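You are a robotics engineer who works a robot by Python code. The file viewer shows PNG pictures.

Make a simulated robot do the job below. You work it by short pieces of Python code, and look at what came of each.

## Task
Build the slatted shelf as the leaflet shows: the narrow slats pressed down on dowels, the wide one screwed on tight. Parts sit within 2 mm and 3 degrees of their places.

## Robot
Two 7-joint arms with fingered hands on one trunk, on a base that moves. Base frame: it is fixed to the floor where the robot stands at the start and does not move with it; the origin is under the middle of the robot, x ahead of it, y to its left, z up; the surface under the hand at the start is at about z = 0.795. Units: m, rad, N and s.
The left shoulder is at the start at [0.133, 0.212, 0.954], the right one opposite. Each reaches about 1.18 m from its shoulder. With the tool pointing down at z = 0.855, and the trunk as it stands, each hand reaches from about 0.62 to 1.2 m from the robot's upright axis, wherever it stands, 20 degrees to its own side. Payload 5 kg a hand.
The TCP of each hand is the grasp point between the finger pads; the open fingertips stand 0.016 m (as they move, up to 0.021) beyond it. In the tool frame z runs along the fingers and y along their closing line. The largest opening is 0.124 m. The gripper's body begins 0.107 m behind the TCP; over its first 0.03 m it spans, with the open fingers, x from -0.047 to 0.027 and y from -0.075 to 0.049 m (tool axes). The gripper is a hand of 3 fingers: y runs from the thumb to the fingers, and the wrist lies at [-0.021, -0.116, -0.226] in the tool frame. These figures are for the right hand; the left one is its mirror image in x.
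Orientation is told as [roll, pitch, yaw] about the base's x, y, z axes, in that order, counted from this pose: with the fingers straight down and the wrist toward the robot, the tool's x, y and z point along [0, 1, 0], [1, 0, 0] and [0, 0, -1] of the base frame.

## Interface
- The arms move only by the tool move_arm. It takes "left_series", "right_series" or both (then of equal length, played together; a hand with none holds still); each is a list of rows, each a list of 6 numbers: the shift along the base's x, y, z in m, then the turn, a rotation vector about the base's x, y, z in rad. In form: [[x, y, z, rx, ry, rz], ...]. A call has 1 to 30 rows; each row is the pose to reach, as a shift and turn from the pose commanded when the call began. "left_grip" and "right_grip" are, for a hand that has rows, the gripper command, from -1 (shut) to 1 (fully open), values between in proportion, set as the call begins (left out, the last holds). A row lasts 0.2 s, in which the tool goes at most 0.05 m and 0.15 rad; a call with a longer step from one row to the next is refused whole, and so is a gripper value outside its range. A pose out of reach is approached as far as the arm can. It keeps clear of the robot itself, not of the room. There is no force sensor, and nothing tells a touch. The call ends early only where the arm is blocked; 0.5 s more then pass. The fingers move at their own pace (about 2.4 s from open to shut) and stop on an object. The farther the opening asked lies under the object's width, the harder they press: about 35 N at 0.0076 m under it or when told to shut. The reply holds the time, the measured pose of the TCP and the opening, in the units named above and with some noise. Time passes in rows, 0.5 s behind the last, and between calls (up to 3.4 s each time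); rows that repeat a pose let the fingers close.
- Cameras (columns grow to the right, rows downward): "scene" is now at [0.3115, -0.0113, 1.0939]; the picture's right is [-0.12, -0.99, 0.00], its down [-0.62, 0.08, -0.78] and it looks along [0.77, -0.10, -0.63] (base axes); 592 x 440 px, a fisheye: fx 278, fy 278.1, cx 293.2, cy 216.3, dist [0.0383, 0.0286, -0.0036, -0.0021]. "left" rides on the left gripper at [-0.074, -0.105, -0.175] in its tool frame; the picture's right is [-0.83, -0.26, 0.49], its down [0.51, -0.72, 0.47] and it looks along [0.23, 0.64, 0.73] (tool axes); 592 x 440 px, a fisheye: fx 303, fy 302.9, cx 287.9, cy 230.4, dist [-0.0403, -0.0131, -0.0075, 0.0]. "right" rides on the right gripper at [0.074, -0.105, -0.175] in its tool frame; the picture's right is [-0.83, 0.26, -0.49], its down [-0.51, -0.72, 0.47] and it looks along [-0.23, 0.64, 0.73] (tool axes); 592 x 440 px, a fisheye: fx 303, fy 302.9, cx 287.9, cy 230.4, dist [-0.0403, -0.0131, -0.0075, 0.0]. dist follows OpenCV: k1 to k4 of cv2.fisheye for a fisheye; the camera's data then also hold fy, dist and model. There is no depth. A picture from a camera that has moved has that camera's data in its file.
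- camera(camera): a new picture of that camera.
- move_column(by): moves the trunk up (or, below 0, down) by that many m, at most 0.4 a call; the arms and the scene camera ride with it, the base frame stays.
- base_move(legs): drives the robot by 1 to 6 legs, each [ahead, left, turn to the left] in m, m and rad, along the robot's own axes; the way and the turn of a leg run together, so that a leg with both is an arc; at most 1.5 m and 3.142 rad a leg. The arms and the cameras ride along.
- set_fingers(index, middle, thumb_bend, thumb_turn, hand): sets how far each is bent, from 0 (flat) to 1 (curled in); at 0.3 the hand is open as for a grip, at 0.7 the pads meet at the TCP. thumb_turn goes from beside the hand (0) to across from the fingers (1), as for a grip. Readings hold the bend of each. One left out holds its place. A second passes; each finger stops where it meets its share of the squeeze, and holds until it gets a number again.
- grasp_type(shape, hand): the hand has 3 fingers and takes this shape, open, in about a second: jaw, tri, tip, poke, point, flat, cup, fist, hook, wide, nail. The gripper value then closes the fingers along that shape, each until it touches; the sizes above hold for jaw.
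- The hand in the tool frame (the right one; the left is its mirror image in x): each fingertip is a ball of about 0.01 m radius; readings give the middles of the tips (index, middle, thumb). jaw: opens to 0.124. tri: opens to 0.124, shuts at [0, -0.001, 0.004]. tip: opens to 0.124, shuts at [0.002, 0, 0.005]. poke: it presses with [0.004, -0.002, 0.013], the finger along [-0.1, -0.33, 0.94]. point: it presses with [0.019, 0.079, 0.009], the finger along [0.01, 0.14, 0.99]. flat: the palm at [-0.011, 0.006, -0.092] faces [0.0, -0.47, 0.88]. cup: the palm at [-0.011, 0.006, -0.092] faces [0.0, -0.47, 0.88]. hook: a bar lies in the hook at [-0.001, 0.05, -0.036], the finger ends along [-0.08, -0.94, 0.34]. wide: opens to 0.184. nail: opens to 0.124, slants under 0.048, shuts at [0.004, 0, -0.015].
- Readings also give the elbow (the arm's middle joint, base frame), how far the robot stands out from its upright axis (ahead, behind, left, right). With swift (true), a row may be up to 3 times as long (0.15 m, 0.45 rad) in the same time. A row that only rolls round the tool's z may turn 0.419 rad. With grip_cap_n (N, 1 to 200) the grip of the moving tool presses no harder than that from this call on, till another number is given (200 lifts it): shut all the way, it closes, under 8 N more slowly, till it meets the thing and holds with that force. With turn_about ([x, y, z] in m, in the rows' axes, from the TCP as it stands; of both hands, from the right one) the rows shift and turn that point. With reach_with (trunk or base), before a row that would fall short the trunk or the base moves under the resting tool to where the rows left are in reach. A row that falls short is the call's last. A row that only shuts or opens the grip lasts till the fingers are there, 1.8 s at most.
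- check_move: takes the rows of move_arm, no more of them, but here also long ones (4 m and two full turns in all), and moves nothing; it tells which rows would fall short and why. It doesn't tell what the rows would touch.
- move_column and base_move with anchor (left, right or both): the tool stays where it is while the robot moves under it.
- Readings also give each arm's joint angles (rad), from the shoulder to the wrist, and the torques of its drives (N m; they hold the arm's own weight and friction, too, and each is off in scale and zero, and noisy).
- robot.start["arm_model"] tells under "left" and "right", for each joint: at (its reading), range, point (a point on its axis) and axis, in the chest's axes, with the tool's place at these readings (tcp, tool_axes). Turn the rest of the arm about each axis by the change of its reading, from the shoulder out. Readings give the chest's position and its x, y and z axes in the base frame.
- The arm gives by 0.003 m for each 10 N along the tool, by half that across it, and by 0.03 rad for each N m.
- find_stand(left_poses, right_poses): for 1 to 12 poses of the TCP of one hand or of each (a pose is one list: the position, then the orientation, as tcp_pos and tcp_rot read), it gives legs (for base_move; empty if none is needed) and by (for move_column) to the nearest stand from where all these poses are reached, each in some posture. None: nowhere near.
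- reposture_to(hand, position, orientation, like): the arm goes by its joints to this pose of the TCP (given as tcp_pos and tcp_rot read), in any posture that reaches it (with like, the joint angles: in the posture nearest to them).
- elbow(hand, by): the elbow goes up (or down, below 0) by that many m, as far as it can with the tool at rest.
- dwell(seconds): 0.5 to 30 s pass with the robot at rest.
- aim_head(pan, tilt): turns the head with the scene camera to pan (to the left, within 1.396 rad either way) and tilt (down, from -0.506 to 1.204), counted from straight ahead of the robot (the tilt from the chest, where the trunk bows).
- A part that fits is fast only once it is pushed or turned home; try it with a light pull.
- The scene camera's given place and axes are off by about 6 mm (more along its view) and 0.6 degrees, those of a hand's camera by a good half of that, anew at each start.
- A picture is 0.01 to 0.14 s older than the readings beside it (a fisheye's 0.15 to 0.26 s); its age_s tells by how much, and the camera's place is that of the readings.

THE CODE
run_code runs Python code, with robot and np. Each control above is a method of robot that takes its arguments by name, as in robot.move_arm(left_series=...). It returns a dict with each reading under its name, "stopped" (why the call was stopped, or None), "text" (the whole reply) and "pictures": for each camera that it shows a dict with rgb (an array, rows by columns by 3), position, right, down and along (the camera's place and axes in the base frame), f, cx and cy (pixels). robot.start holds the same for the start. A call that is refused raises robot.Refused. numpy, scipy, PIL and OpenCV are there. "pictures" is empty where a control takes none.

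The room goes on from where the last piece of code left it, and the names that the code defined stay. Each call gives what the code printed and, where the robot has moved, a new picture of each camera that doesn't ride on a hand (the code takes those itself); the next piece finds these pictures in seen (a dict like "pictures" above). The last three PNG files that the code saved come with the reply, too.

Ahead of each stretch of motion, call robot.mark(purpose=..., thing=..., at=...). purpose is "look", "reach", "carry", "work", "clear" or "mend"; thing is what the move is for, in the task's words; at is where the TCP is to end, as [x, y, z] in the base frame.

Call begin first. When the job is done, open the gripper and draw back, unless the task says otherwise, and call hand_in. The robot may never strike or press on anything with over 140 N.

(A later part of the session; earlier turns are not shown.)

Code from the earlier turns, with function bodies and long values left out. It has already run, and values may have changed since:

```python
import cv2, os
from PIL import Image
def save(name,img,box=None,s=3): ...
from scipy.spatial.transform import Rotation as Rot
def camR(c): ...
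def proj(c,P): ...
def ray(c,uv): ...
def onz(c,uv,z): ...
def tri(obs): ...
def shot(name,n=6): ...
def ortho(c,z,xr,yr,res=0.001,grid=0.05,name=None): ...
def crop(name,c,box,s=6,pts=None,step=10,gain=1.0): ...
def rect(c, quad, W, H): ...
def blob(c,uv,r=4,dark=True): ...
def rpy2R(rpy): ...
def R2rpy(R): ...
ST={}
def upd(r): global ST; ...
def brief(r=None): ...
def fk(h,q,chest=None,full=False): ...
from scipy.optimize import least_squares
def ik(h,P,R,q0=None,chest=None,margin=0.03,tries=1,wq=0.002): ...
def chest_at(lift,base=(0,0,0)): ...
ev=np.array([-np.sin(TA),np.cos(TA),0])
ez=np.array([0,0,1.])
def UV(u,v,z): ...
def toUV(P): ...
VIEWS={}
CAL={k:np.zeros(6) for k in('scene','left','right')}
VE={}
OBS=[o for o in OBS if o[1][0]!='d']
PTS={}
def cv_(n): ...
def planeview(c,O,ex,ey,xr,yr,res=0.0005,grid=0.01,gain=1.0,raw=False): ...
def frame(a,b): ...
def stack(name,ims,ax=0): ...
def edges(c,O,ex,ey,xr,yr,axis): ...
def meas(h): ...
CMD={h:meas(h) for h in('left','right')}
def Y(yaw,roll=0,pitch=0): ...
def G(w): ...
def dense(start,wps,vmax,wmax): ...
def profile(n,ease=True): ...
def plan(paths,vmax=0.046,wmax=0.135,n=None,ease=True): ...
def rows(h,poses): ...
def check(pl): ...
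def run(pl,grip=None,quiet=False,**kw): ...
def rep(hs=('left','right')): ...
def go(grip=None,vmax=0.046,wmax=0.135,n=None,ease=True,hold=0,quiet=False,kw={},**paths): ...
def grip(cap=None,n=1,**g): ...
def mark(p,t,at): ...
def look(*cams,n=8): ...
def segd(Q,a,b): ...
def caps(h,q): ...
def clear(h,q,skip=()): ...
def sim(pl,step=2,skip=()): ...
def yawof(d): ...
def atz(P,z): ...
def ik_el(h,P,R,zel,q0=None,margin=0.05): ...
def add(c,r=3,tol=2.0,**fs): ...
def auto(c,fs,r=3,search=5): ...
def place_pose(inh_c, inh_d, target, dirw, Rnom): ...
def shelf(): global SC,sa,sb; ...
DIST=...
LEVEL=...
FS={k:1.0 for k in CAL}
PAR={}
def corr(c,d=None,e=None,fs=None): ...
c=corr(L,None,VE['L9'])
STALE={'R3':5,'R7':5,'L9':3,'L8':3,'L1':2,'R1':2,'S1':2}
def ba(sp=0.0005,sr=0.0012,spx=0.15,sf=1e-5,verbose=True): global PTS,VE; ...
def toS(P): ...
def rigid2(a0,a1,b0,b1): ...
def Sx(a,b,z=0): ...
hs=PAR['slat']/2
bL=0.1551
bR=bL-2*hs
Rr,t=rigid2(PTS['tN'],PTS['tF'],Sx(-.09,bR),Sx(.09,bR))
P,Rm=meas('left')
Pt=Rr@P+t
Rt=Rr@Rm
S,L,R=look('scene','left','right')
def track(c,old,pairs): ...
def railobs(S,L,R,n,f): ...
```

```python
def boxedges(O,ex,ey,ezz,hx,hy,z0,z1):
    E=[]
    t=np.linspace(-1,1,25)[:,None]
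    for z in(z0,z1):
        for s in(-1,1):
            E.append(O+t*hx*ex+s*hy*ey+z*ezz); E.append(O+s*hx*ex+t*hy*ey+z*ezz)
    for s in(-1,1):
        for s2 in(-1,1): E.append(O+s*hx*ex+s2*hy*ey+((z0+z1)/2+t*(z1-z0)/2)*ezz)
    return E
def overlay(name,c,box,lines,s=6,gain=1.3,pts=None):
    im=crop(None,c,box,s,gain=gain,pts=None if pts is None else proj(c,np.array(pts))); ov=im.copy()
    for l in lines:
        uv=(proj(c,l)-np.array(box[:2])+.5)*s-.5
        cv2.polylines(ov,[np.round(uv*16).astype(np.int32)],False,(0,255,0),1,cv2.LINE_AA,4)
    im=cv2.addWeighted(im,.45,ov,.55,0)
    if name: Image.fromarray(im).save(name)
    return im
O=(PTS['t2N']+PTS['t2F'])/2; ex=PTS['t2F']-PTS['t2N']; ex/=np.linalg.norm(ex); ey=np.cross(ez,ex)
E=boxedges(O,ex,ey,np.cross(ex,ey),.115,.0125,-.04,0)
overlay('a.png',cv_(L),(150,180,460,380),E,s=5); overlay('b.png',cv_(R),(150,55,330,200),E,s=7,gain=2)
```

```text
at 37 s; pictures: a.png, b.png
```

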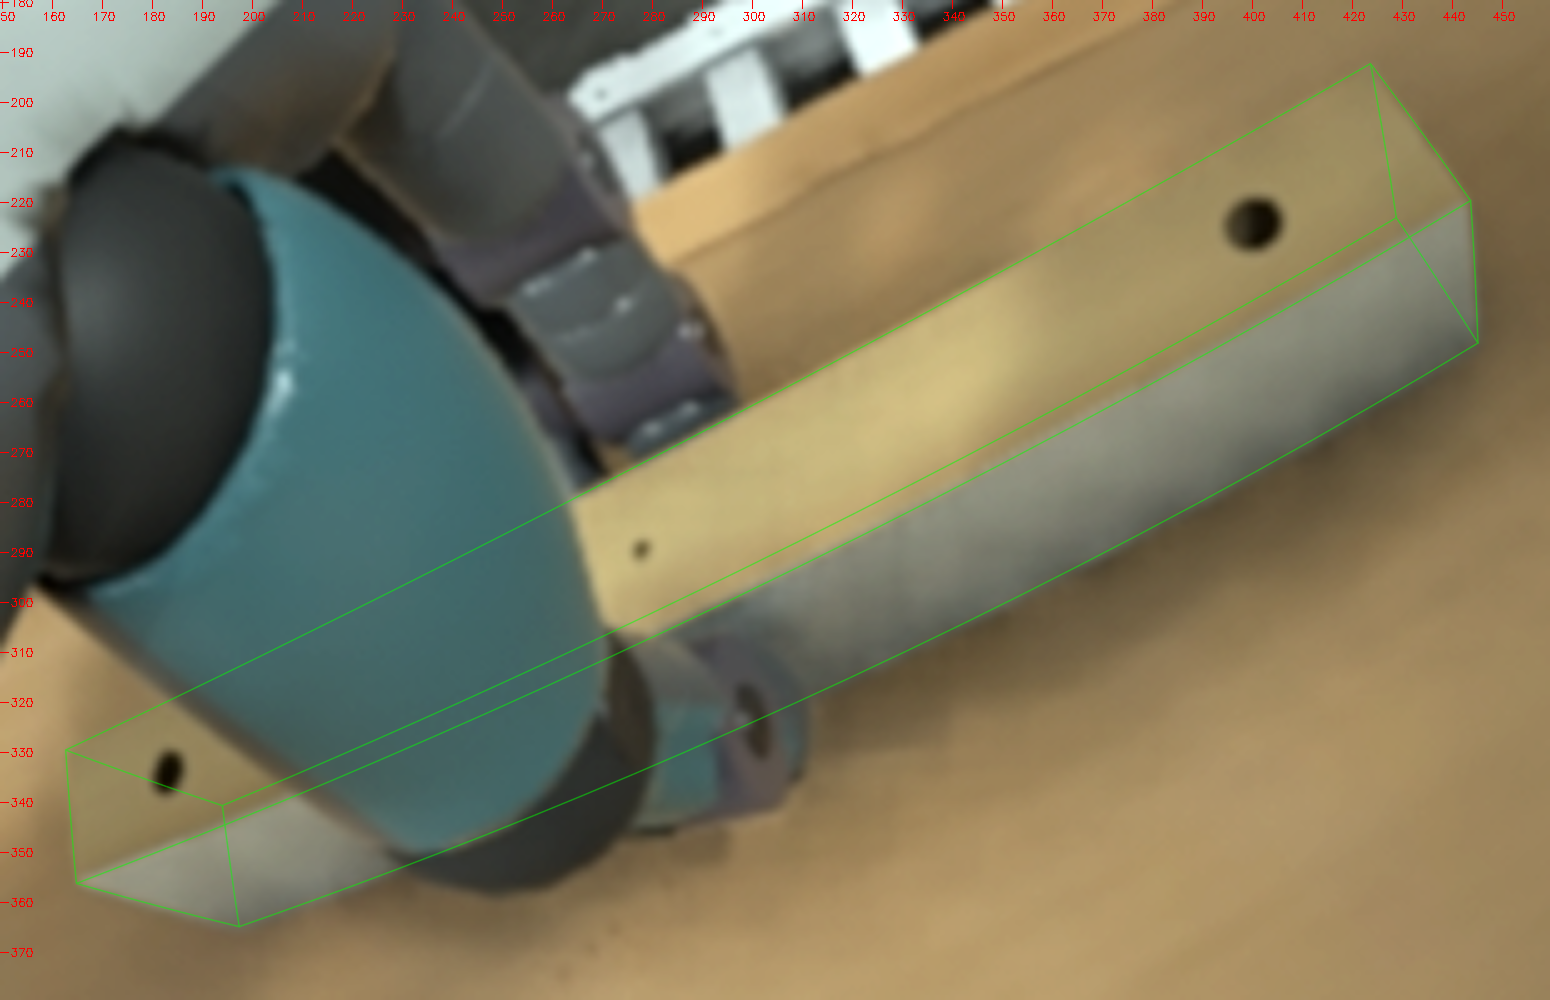

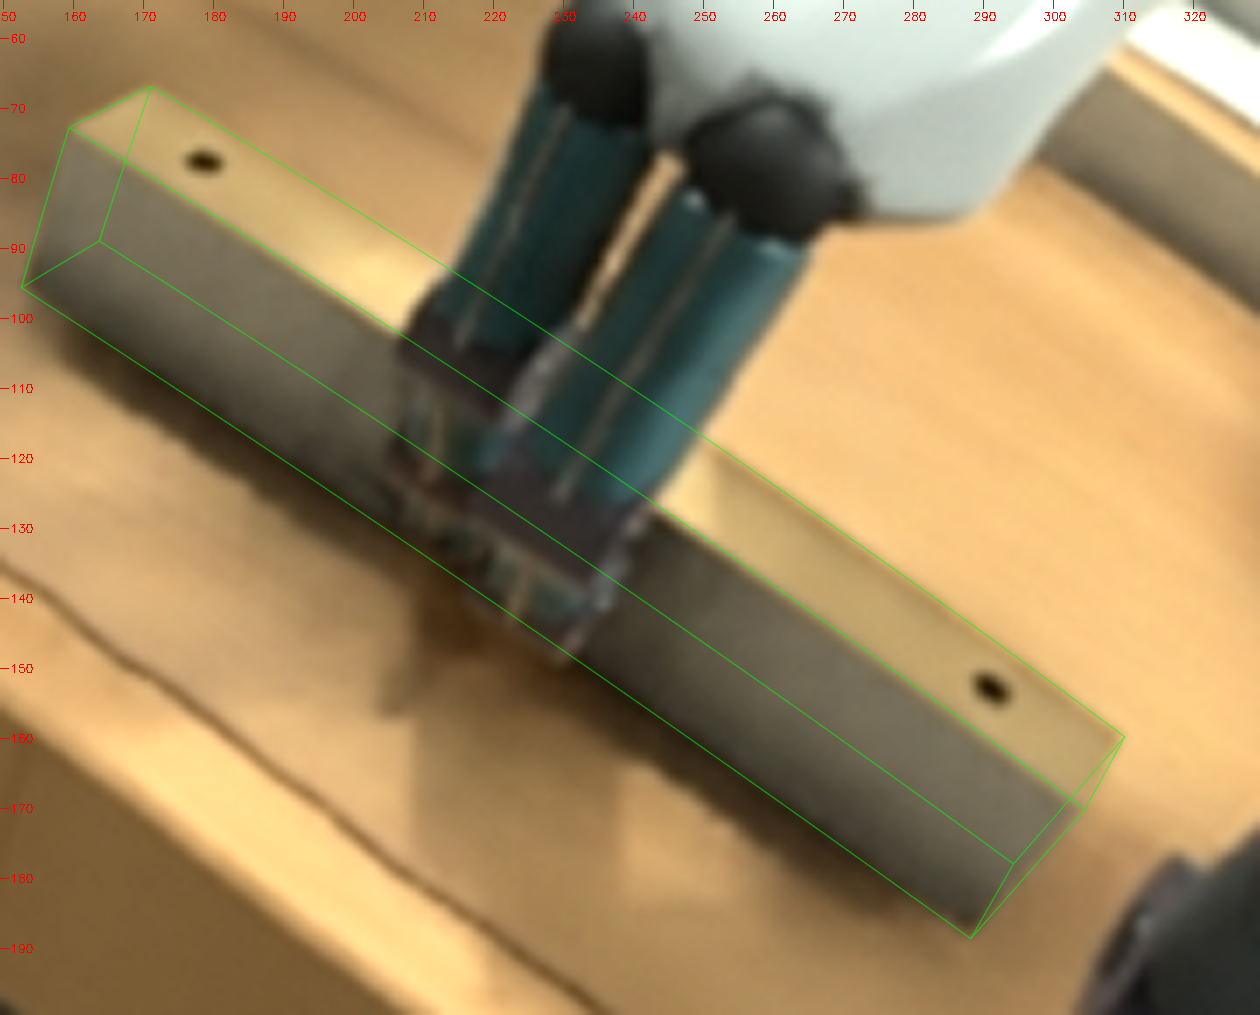

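```python
def blob(c,uv,r=4,dark=True,sat=None):
    g=c['f32'].mean(2) if 'f32' in c else c['rgb'].astype(float).mean(2)
    u,v=uv
    for it in range(4):
        u0,v0=int(round(u)),int(round(v)); R_=int(np.ceil(r))+2; U,V=np.meshgrid(np.arange(u0-R_,u0+R_+1),np.arange(v0-R_,v0+R_+1))
        w=g[V,U]; d=np.hypot(U-u,V-v); ring=(d>r-0.5)&(d<r+1.0)
        bg=np.median(w[ring]); a=(bg-w) if dark else (w-bg); a=a*(d<=r); m=a.max()
        a=np.clip(a-0.2*m,0,0.35*m) if r>=4 else np.clip(a-0.3*m,0,None)
        u,v=(a*U).sum()/a.sum(),(a*V).sum()/a.sum()
    return np.array([u,v])
Pc,Rc=CMD['left']
r=go(left=[(Pc+.0016*sa+.0007*sb,Rc)],n=1)
mark('clear','second rail',Pc+[0,0,.1])
r=grip(left=G(.045))
S,L,R=look('scene','left','right')
railobs(S,L,R,'bN','bF'); LEVEL['rail']+=['bN','bF']; ba(verbose=13); ZR=PAR['zr']; shelf(); print(toS([PTS[k] for k in('aN','aF','bN','bF')]))
```

```text
left t 37.9 uv [ 0.8516 -0.2536  0.8224] rpy [  -1.38    0.34 -108.86] err mm [-0.5  0.1  1.5] mrad [ 4.8 -2.2  0. ] w 0.0162 
   q [ 2.014  0.063 -1.806  1.478  1.73  -0.709 -0.316] elbow uv [0.7282 0.266  1.1566] tq [60.05 -1.92 27.85  0.49  0.68  1.18  0.32]
left t 39.5 uv [ 0.8522 -0.2532  0.8218] rpy [  -1.38    0.34 -108.86] err mm [0.1 0.4 0.9] mrad [ 4.8 -2.2  0. ] w 0.0448 
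   q [ 2.012  0.061 -1.806  1.478  1.728 -0.709 -0.316] elbow uv [0.729  0.2671 1.1547] tq [61.33 -2.31 27.67  0.72  0.64  1.29  0.34]
['S14', 'L14', 'R14']
L14 bN [1.22 3.49] 55; L14 bF [0.06 2.96] 39; L14 dot0 [0.72 1.05] 28; 
R14 bN [ 1.23 -0.63] 19; R14 bF [ 1.13 -0.87] 22; R14 dot0 [ 0.04 -0.3 ] 11; R14 dot1 [-0.1  -0.26] 18; R14 n1R [-0.06 -0.1 ] 16; R14 aF [ 0.05 -0.04] 4; 
S14 bN [-0.79 -0.27] 18; S14 dot0 [-0.06 -0.03] 15; S14 aN [-0.03 -0.01] 40; S14 n1R [-0.16 -0.07] 12; S14 aF [-0.03 -0.08] 27; S14 wL [0.05 0.08] 18; 
cost 71.2 [0.1799 0.3094 0.8346 0.8126 0.7948] [0.25 0.41 1.99 2.   2.  ]
scene [ 3.   1.2  1.6  1.8  4.2 -1.8] +- [1.  1.2 1.9 1.1 1.1 1.1]
left [-2.1 -0.5  1.7 -0.6  5.3 -5.6] +- [1.1 1.1 1.5 1.9 1.8 1.4]
right [ 2.6  2.  -1.6 -5.6  1.  -2.1] +- [1.2 1.2 1.6 1.2 1.1 1.2]
L13 3 rms 0.05 max 0.07 [ 0.4  0.8  1.1 -0.4  0.8  0.9]
L14 3 rms 0.02 max 0.04 [-0.3 -0.3  0.   0.3 -0.3 -0.9]
R13 6 rms 0.09 max 0.22 [-0.1  0.   0.  -0.9 -0.1  0. ]
R14 6 rms 0.04 max 0.10 [-0.1  0.2  0.1 -0.   0.2 -0.4]
S13 6 rms 0.06 max 0.12 [ 0.   0.   0.1 -0.1  0.1  0. ]
S14 6 rms 0.05 max 0.11 [ 0.   0.  -0.  -0.1  0.   0.1]
[[ -89.94  155.1    -0.01]
 [  89.94  155.1     0.07]
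 [ -89.36 -152.63    0.  ]
 [  90.56 -152.43    0.06]]
at 40 s; pictures: scene
```

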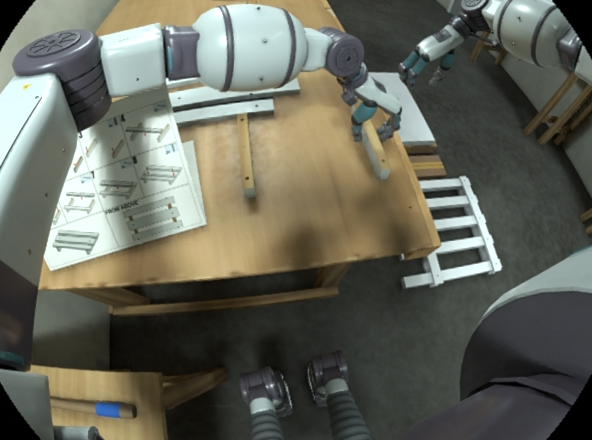

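```python
crop('a.png',VIEWS['L9'],(100,380,200,440),14,gain=1.4,step=5)
crop('b.png',VIEWS['L2'],(255,380,310,425),18,gain=1.6,step=5)
crop('c.png',VIEWS['R6'],(375,60,415,105),18,gain=2,step=5)
```

```text
at 40 s; pictures: a.png, b.png, c.png
```

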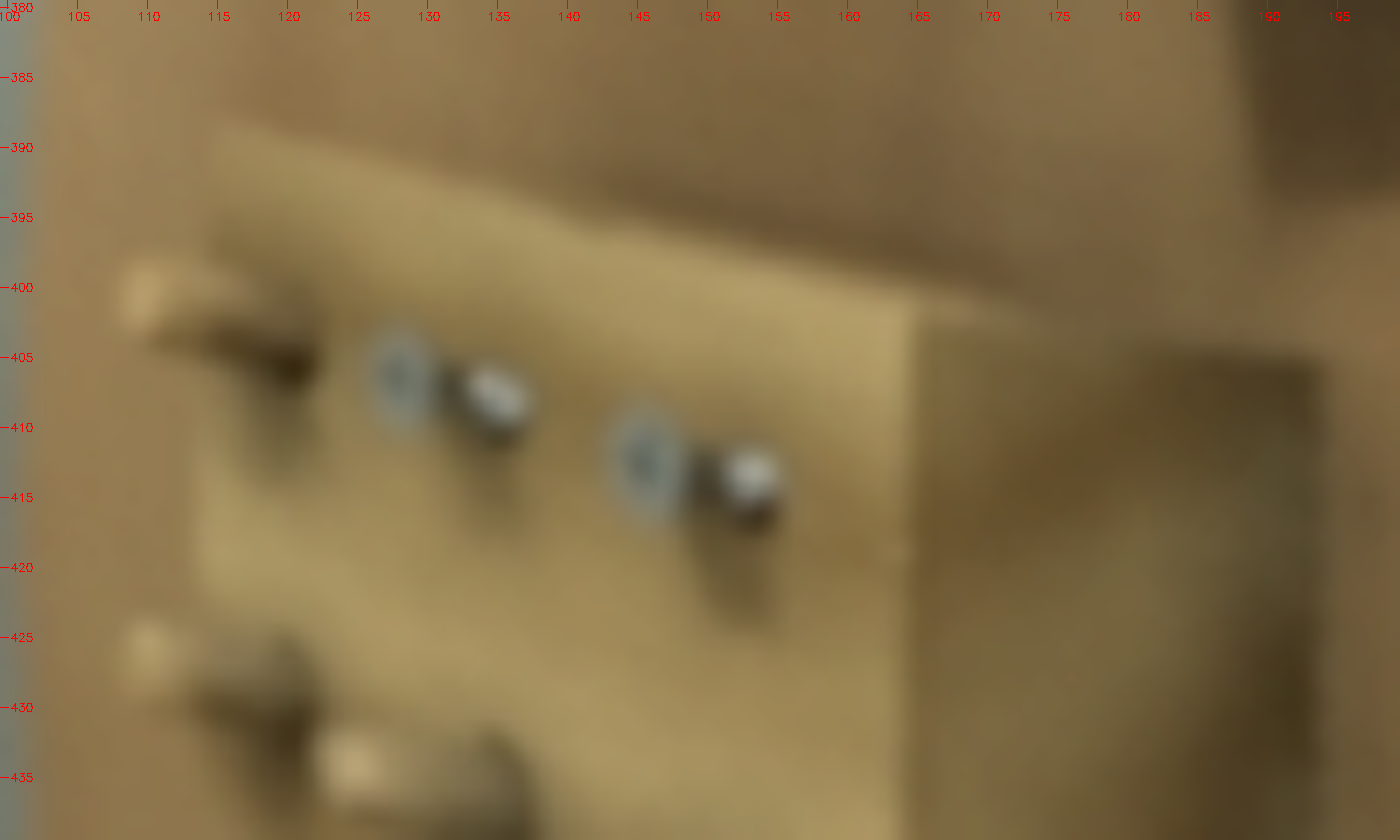

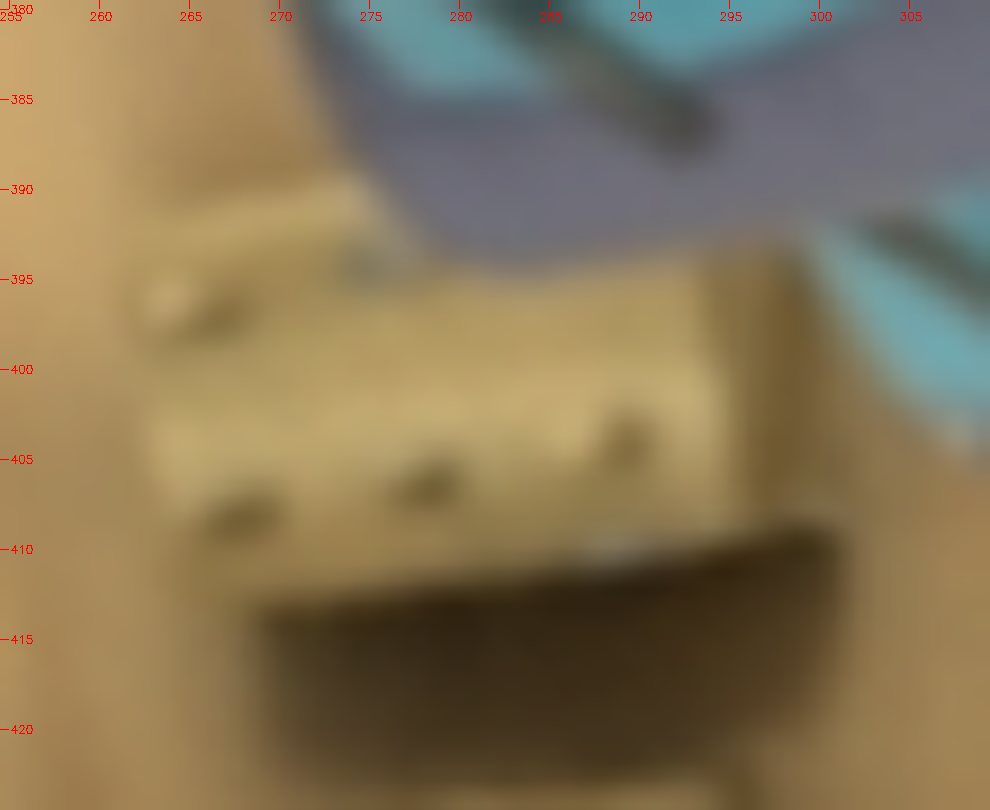

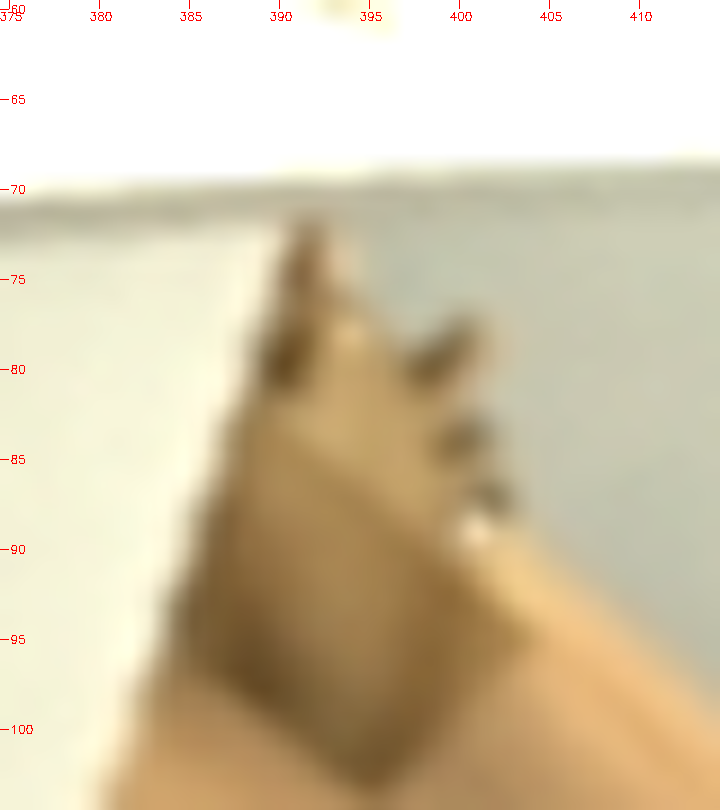

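```python
c8,c9,c2,c1,c6=[cv_(n) for n in('L8','L9','L2','L1','R6')]
B={}
for k,o in dict(D=[(c8,(179.7,410.8)),(c9,(109.7,400.8)),(c2,(263.7,396.2))],A=[(c8,(179.3,432.8)),(c9,(110,425.8))],B=[(c8,(197.2,437.5)),(c9,(124.5,434))],
  E=[(c8,(200.2,414.2)),(c9,(128.2,406.6)),(c1,(346.5,236.7))],F=[(c8,(219.8,417)),(c9,(145.6,412.6)),(c1,(357.3,235))],
  cFR=[(c8,(236,406.3)),(c9,(164.8,401.5)),(c1,(363.5,230))],cFRb=[(c8,(254,407.5)),(c9,(193.8,405.3))],Db=[(c8,(187.3,412)),(c9,(119.5,403.8))],Eb=[(c8,(204.8,414.7)),(c9,(135,408))]).items():
    P,e=tri(o); B[k]=P; print(k,toUV(P),e)
print(toUV(onz(c2,np.array([[286,403.7],[294.5,409.5],[265,413]]),np.array([B['D'][2],B['cFR'][2],B['cFR'][2]]))))
```

```text
D [0.9647 0.7142 0.8449] [array([-0.3, -0.3]), array([0.1, 0. ]), array([0.1, 0.1])]
A [0.9353 0.7146 0.8439] [array([-0.1, -0.6]), array([0.1, 0.7])]
B [0.9356 0.6821 0.8454] [array([-0.1, -0.3]), array([0.1, 0.4])]
E [0.9648 0.6843 0.8394] [array([-0.2, -0. ]), array([0.6, 0.7]), array([-0.1, -0.2])]
F [0.9648 0.6553 0.8383] [array([-0.2,  0.4]), array([1.2, 0.7]), array([-0.3, -0.4])]
cFR [0.9796 0.6393 0.8307] [array([-0. ,  0.3]), array([0.5, 0.2]), array([-0.1, -0.2])]
cFRb [0.9791 0.6412 0.7949] [array([-0. , -0.1]), array([0. , 0.1])]
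Db [0.9639 0.7115 0.8344] [array([0., 0.]), array([-0., -0.])]
Eb [0.965  0.6829 0.8331] [array([-0. , -0.3]), array([0. , 0.3])]
[[0.935  0.6557 0.8449]
 [0.9172 0.6436 0.8307]
 [0.9206 0.7278 0.8307]]
at 40 s; pictures: none, as the robot has not moved
```

```python
def caps(h,q):
    P,R,pts,ax=fk(h,q,full=True); s=1 if h=='right' else -1; T=lambda x,y,z:P+R@np.array([s*x,y,z])
    d=pts[3]-pts[5]; d/=np.linalg.norm(d)
    return {'fore':(pts[5]+.15*d,pts[5]+.2*d,.068),'fore2':(pts[3],pts[5],.04),'elb':(pts[3],pts[3],.07),'hand':(T(-.021,-.116,-.226),T(-.01,-.025,-.115),.042),'cam':(T(.074,-.105,-.175),T(.074,-.105,-.175),.02),'thumb':(T(0,-.055,-.1),T(0,-.03,0),.02),'fing':(T(0,.04,-.1),T(0,.035,0),.03),'upper':(pts[1],pts[3],.07)}
Pc,Rc=CMD['left']
r=go(left=[(Pc+[0,0,.05],Rc),(Pc+[0,0,.13]+.04*ev,Y(-92))])
dA=UV(.935,.714,.845)
mark('reach','dowel',dA)
r=upd(robot.grasp_type(shape='tip',hand='left')); print(r['left_fingertips'],r['left_bend'],r['left_width'])
S,L,R=look('scene','left','right'); save('L.png',L,s=2); save('R.png',R,s=2)
pl=plan(dict(left=[(UV(.98,.05,1.04),Y(-50)),(UV(1.02,.42,1.08),Y(0)),(UV(.955,.70,1.02),Y(36)),(atz(dA,.95),Y(40))])); print(len(pl['left'])); sim(pl); check(pl)
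```

```text
left t 41.0 uv [ 0.8494 -0.2139  0.9512] rpy [  0.17  -0.17 -91.85] err mm [-2.7 -0.3  0.3] mrad [-1.8 -3.8  2.7] w 0.0456 
   q [ 2.279  0.171 -1.826  1.723  1.56  -0.689  0.258] elbow uv [0.7143 0.3182 1.278 ] tq [58.4   2.44 27.4  -3.4   0.12  1.41  0.33]
[[-0.0007, 0.0688, 0.0038], [0.0133, -0.0044, -0.0547], [0.0006, -0.0712, 0.0015]] [0.31, 0.92, 0.34, 0.97] 0.1159
['S15', 'L15', 'R15']
25
left ['185 fore/le', '191 fore/le', '173 thumb/le', '119 thumb/le', '95 thumb/le', '117 thumb/le', '138 thumb/le', '147 thumb/le', '145 thumb/le', '138 thumb/le', '94 fing/wa', '63 thumb/ye', '58 thumb/ye'] 
  q [ 2.4948  1.1061 -2.2005  1.4663  1.1156 -1.1782  1.4545] elbow [0.4313 0.6544 1.2747]
every row is in reach
left fingertips at the last pose, as now bent (base frame): [[1.188, 0.355, 0.946], [1.123, 0.319, 1.006], [1.08, 0.265, 0.948]]
at 47 s; pictures: scene, L.png, R.png
```

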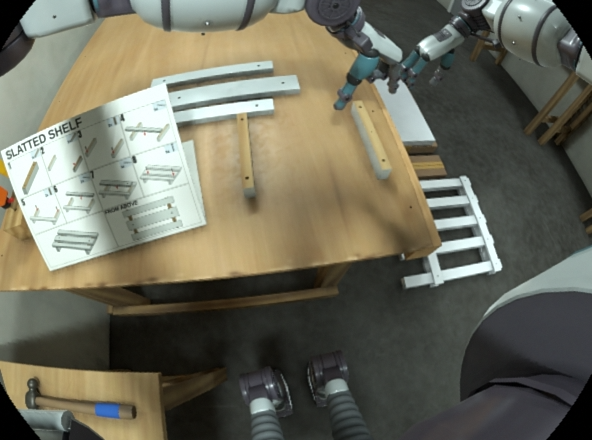

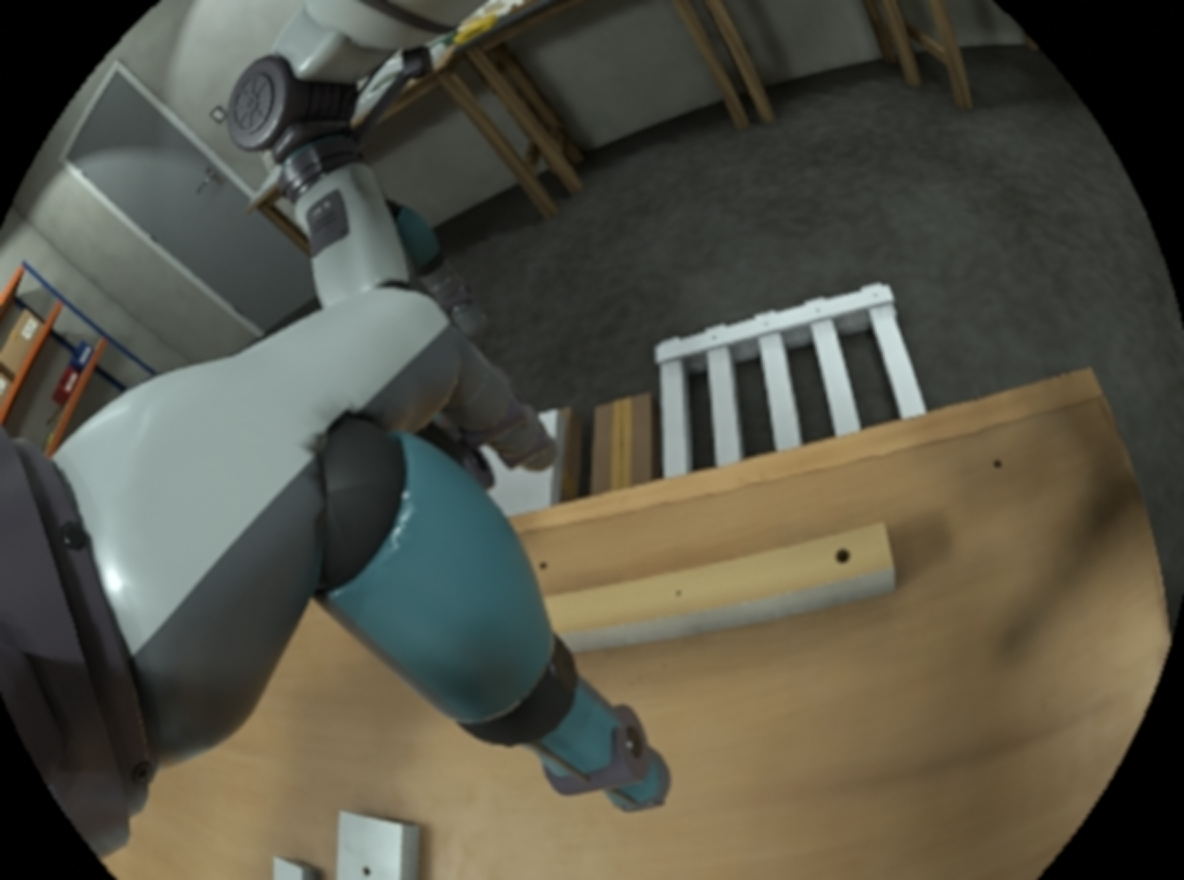

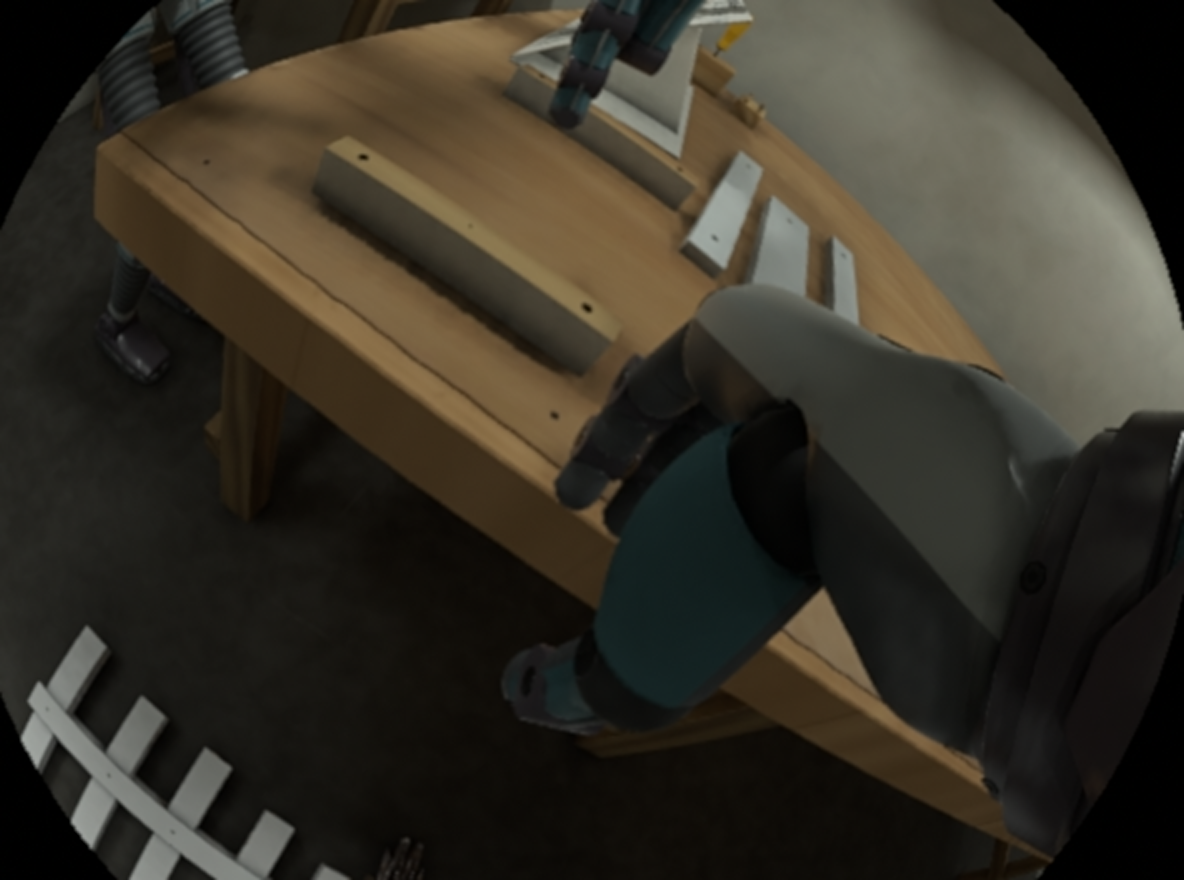

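```python
track(L,None,{'bN':(PTS['bN'],5),'dot0':(PTS['dot0'],3),'dot1':(PTS['dot1'],3),'wR':(PTS['wR'],3)}); add(L,bM=(339,296.3))
track(R,None,{'bN':(PTS['bN'],4),'bF':(PTS['bF'],5),**{k:(PTS[k],3) for k in('dot0','dot1','n1R')}}); add(R,bM=(235,112.7))
track(S,None,{k:(PTS[k],3) for k in('dot0','dot1','aN','n1R','aF','wL','wR','bN','bF')}); LEVEL['rail'].append('bM')
r=go(left=[(UV(.98,.05,1.04),Y(-50)),(UV(1.02,.42,1.08),Y(0)),(UV(.955,.70,1.02),Y(36)),(atz(dA,.895),Y(40))],grip=dict(left=G(.022)),hold=1)
print(ST['left_fingertips'],clear('left',ST['left_joint angles']))
L=look('left'); save('L.png',L,s=2)
ba(verbose=15); ZR=PAR['zr']; shelf(); print(toS([PTS[k] for k in('aN','aF','bN','bF')]))
c=cv_(L); crop('a.png',L,(230,230,400,400),7,gain=1.3,pts=proj(c,np.array([B[k] for k in 'ABDEF'])))
```

```text
L15 bN [-1.39  1.04] 57; L15 dot0 [-0.74  1.01] 25; L15 dot1 [-1.09  0.22] 22; Traceback (most recent call last):
  File "code38", line 2, in <module>
    track(L,None,{'bN':(PTS['bN'],5),'dot0':(PTS['dot0'],3),'dot1':(PTS['dot1'],3),'wR':(PTS['wR'],3)}); add(L,bM=(339,296.3))
    ~~~~~^^^^^^^^^^^^^^^^^^^^^^^^^^^^^^^^^^^^^^^^^^^^^^^^^^^^^^^^^^^^^^^^^^^^^^^^^^^^^^^^^^^^^^^^^^^^^^
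  File "code32", line 15, in track
    b=blob(c,(u-s+j,v-s+i),rr); print(c['name'],new,np.round(b-p,2),'%.0f'%w.max(),end='; ')
  File "code34", line 7, in blob
    w=g[V,U]; d=np.hypot(U-u,V-v); ring=(d>r-0.5)&(d<r+1.0)
      ~^^^^^
IndexError: index 440 is out of bounds for axis 0 with size 440
at 47 s; pictures: none, as the robot has not moved
```

```python
def track(c,old,pairs=None):
    pairs=pairs or old
    if isinstance(pairs,str): pairs={k.split(':')[0]:(PTS[k.split(':')[0]],int(k.split(':')[1]) if ':' in k else 3) for k in pairs.split()}
    print(c['name'],end=' ')
    for new,(o,rr) in pairs.items():
      try:
        p=proj(cv_(c),o); g=c['f32'].mean(2); dog=cv2.GaussianBlur(g,(0,0),rr*1.3)-cv2.GaussianBlur(g,(0,0),rr*0.4)
        u,v=np.round(p).astype(int); s=int(rr); w=dog[v-s:v+s+1,u-s:u+s+1]; i,j=np.unravel_index(w.argmax(),w.shape)
        b=blob(c,(u-s+j,v-s+i),rr); print(new,np.round(b-p,2),'%.0f'%w.max(),end='; ')
        OBS[:]=[o_ for o_ in OBS if not(o_[0]==c['name'] and o_[1]==new)]; OBS.append((c['name'],new,b))
      except Exception as e: print(new,'failed',end='; ')
    print()
add(L,bM=(339,296.3))
track(R,'bN:4 bF:5 dot0 dot1 n1R'); add(R,bM=(235,112.7))
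track(S,'dot0 dot1 aN n1R aF wL wR bN bF'); LEVEL['rail'].append('bM')
r=go(left=[(UV(.98,.05,1.04),Y(-50)),(UV(1.02,.42,1.08),Y(0)),(UV(.955,.70,1.02),Y(36)),(atz(dA,.895),Y(40))],grip=dict(left=G(.022)),hold=1)
print(ST['left_fingertips'],clear('left',ST['left_joint angles']))
L=look('left'); save('L.png',L,s=2)
ba(verbose=15); ZR=PAR['zr']; shelf(); print(toS([PTS[k] for k in('aN','aF','bN','bF')]))
c=cv_(L); crop('a.png',L,(230,230,400,400),7,gain=1.3,pts=proj(c,np.array([B[k] for k in 'ABDEF'])))
```

```text
R15 bN [ 0.06 -0.25] 19; bF [ 0.15 -0.22] 18; dot0 [ 0.01 -0.24] 11; dot1 [ 0.04 -0.28] 28; n1R [-0.07 -0.16] 19; 
S15 dot0 [ 0.1 -0.1] 17; dot1 [-0.12 -0.07] 12; aN [-0.09  0.06] 36; n1R [ 0.07 -0.05] 16; aF [ 0.06 -0.04] 28; wL [ 0.08 -0.1 ] 22; wR [ 0.14 -0.13] 23; bN [-0.14 -0.21] 25; bF [-0.03  0.06] 12; 
left t 54.4 uv [0.9362 0.7145 0.8931] rpy [ 0.06  0.29 39.88] err mm [ 1.2  0.5 -1.9] mrad [-3.9  3.2 -2.1] w 0.024 
   q [ 2.346  1.11  -2.11   1.44   1.056 -1.138  1.484] elbow uv [0.4378 0.6553 1.2454] tq [ 48.46 -11.07  24.87  -3.92  -1.04   0.37   0.27]
[[-0.0019, 0.0207, 0.0051], [0.0134, -0.0031, -0.0571], [-0.0001, -0.0213, 0.0033]] (np.float64(0.035502210570648125), 'hand', 'yellow')
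['L16']
cost 78.2 [0.1799 0.3093 0.8348 0.8129 0.795 ] [0.23 0.39 1.97 1.98 1.98]
scene [ 2.8  1.3  1.6  2.1  4.4 -1.5] +- [0.9 1.2 1.8 1.  1.1 1. ]
left [-1.9 -0.6  1.5 -0.6  5.7 -6.3] +- [1.1 1.1 1.5 1.6 1.6 1.3]
right [ 2.6  1.8 -1.6 -5.7  1.2 -1.8] +- [1.2 1.2 1.6 1.1 1.  1.1]
L15 4 rms 0.05 max 0.07 [ 0.7 -0.4 -0.   0.1  0.6 -1.5]
R15 6 rms 0.04 max 0.08 [-0.1  0.2  0.1 -0.2  0.2  0. ]
S15 9 rms 0.08 max 0.14 [ 0.   0.  -0.  -0.1 -0.1 -0. ]
[[ -89.93  155.1    -0.02]
 [  89.93  155.1     0.08]
 [ -89.12 -152.46    0.02]
 [  90.77 -152.14    0.01]]
at 54 s; pictures: scene, L.png, a.png
```

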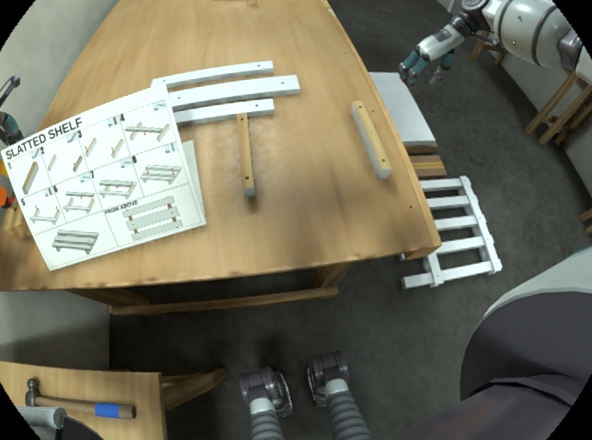

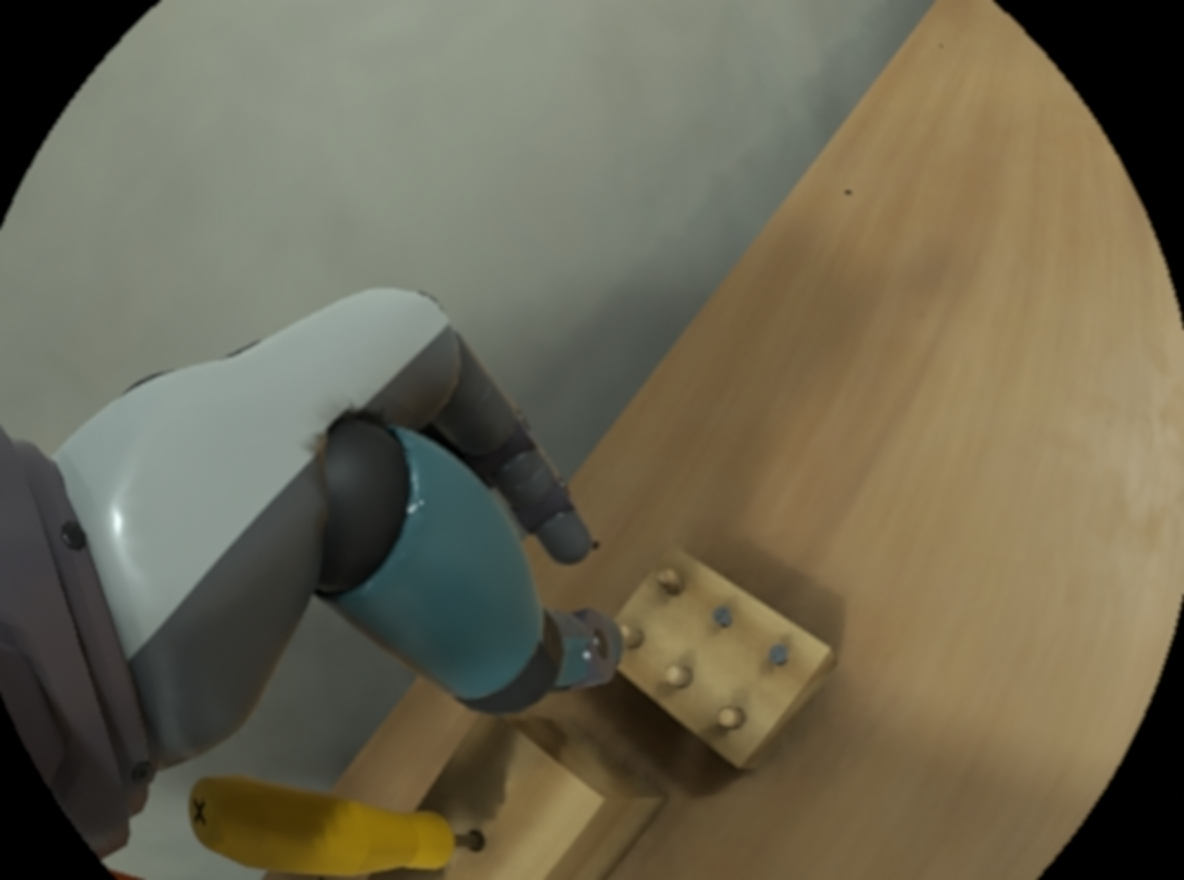

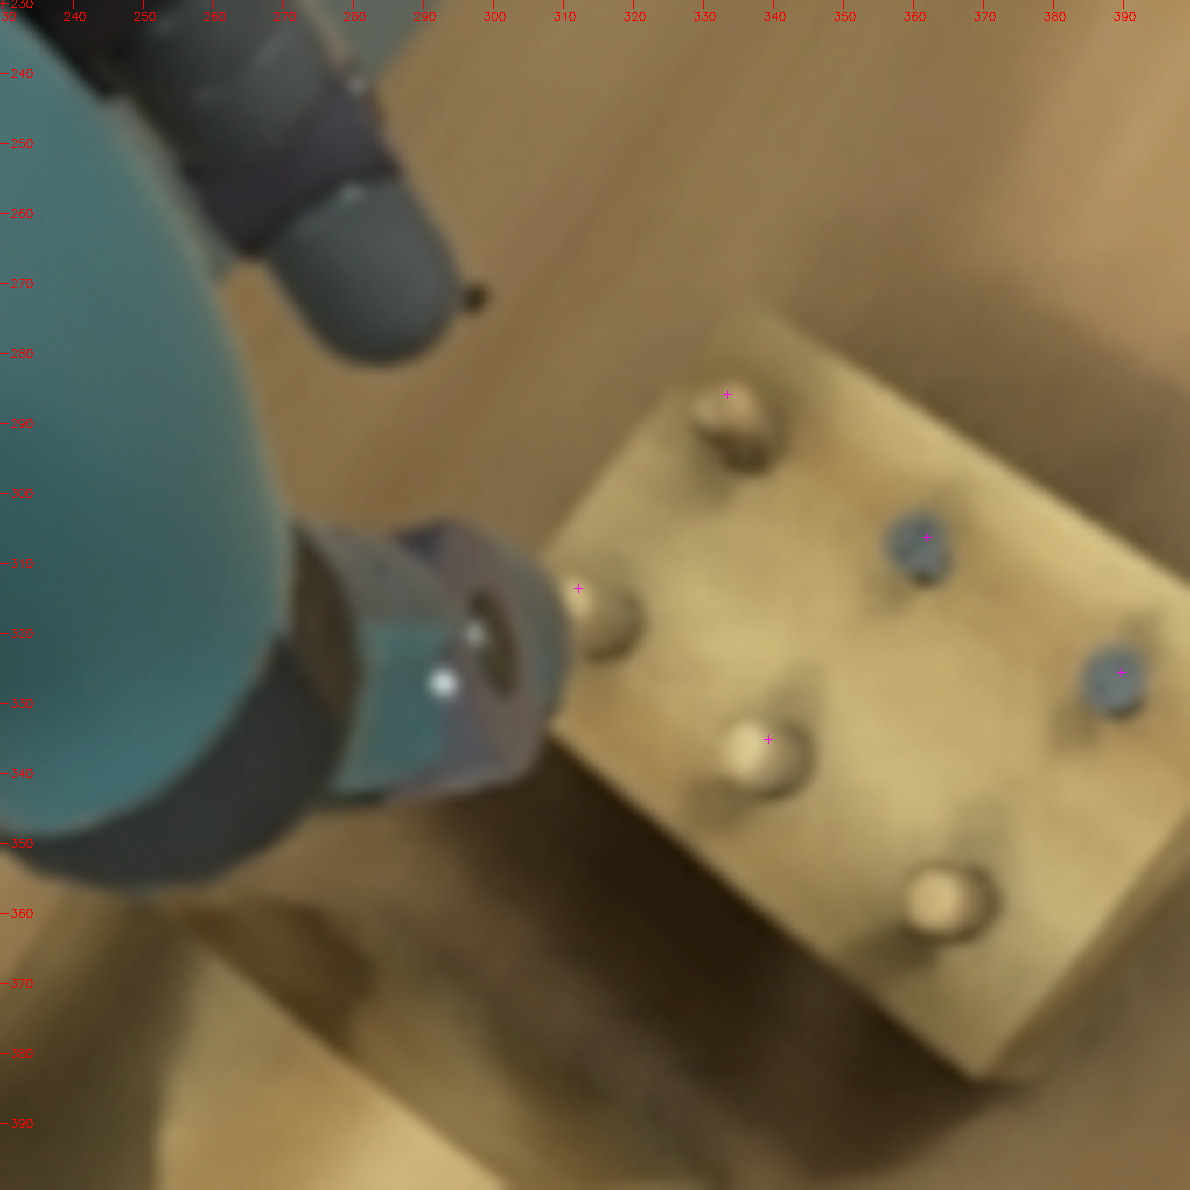

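```python
def man(v,**fs):
    v=v if isinstance(v,str) else v['name']
    for f,uv in fs.items():
        OBS[:]=[o for o in OBS if not(o[0]==v and o[1]==f)]; OBS.append((v,f,np.array(uv,float)))
man('L8',hD=(179.7,410.8),hA=(179.3,432.8),hB=(197.2,437.5),hE=(200.2,414.2),hF=(219.8,417))
man('L9',hD=(109.7,400.8),hA=(110,425.8),hB=(124.5,434),hE=(128.2,406.6),hF=(145.6,412.6))
man('L2',hD=(263.7,396.2),hC=(286,403.7)); man('L1',hE=(346.5,236.7),hF=(357.3,235))
man(L,hD=(333,288),hB=(336.8,336.8),hC=(363,358.2),hE=(360.6,307.7),hF=(388.5,327),dot3=(297.2,272))
add(L,ye=(99.7,405.5,6))
ba(verbose=16)
for k in('hA','hB','hC','hD','hE','hF','ye','dot3'): print(k,toUV(PTS[k]))
c=cv_(L); P,Rm=meas('left')
tips=np.array(ST['left_fingertips'])@Rm.T+P
def circ(c,Pc,r):
    d=Pc-c['position']; d/=np.linalg.norm(d); a=np.cross(d,ez); a/=np.linalg.norm(a); b=np.cross(d,a); t=np.linspace(0,6.283,40)[:,None]; return Pc+r*(a*np.cos(t)+b*np.sin(t))
def ring(Pc,r,ax=ez):
    a=np.cross(ax,[1,0.1,0]); a/=np.linalg.norm(a); b=np.cross(ax,a); t=np.linspace(0,6.283,30)[:,None]; return Pc+r*(a*np.cos(t)+b*np.sin(t))
overlay('a.png',corr(L),(260,240,425,395),[circ(c,tips[0],.01),circ(c,tips[2],.01)]+[ring(PTS[k]-[0,0,dz],.004) for k in('hA','hB','hC','hD') for dz in(0,.014)]+[ring(PTS[k],.004) for k in('hE','hF')],s=8)
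crop('b.png',L,(80,380,130,430),14,gain=2)
```

```text
cost 139.7 [0.1799 0.3094 0.8346 0.8128 0.7949] [0.22 0.38 1.97 1.98 1.97]
scene [ 2.9  1.4  1.5  2.1  4.2 -1.8] +- [0.9 1.2 1.8 1.  1.1 1. ]
left [-1.7 -0.7  1.5 -0.9  5.4 -6.8] +- [1.1 1.1 1.5 1.5 1.4 1.2]
right [ 2.5  1.8 -1.6 -5.6  1.1 -2.1] +- [1.2 1.1 1.6 1.1 1.  1.1]
L16 7 rms 0.10 max 0.22 [-0.  -1.3  0.1 -0.3  0.4  0.1]
hA [0.9323 0.7278 0.8358]
hB [0.9345 0.6843 0.8437]
hC [0.9346 0.6532 0.8511]
hD [0.9641 0.7143 0.8446]
hE [0.9645 0.6853 0.8391]
hF [0.9646 0.656  0.8385]
ye [0.8256 0.695  0.9882]
dot3 [0.9574 0.7899 0.7949]
at 54 s; pictures: a.png, b.png
```

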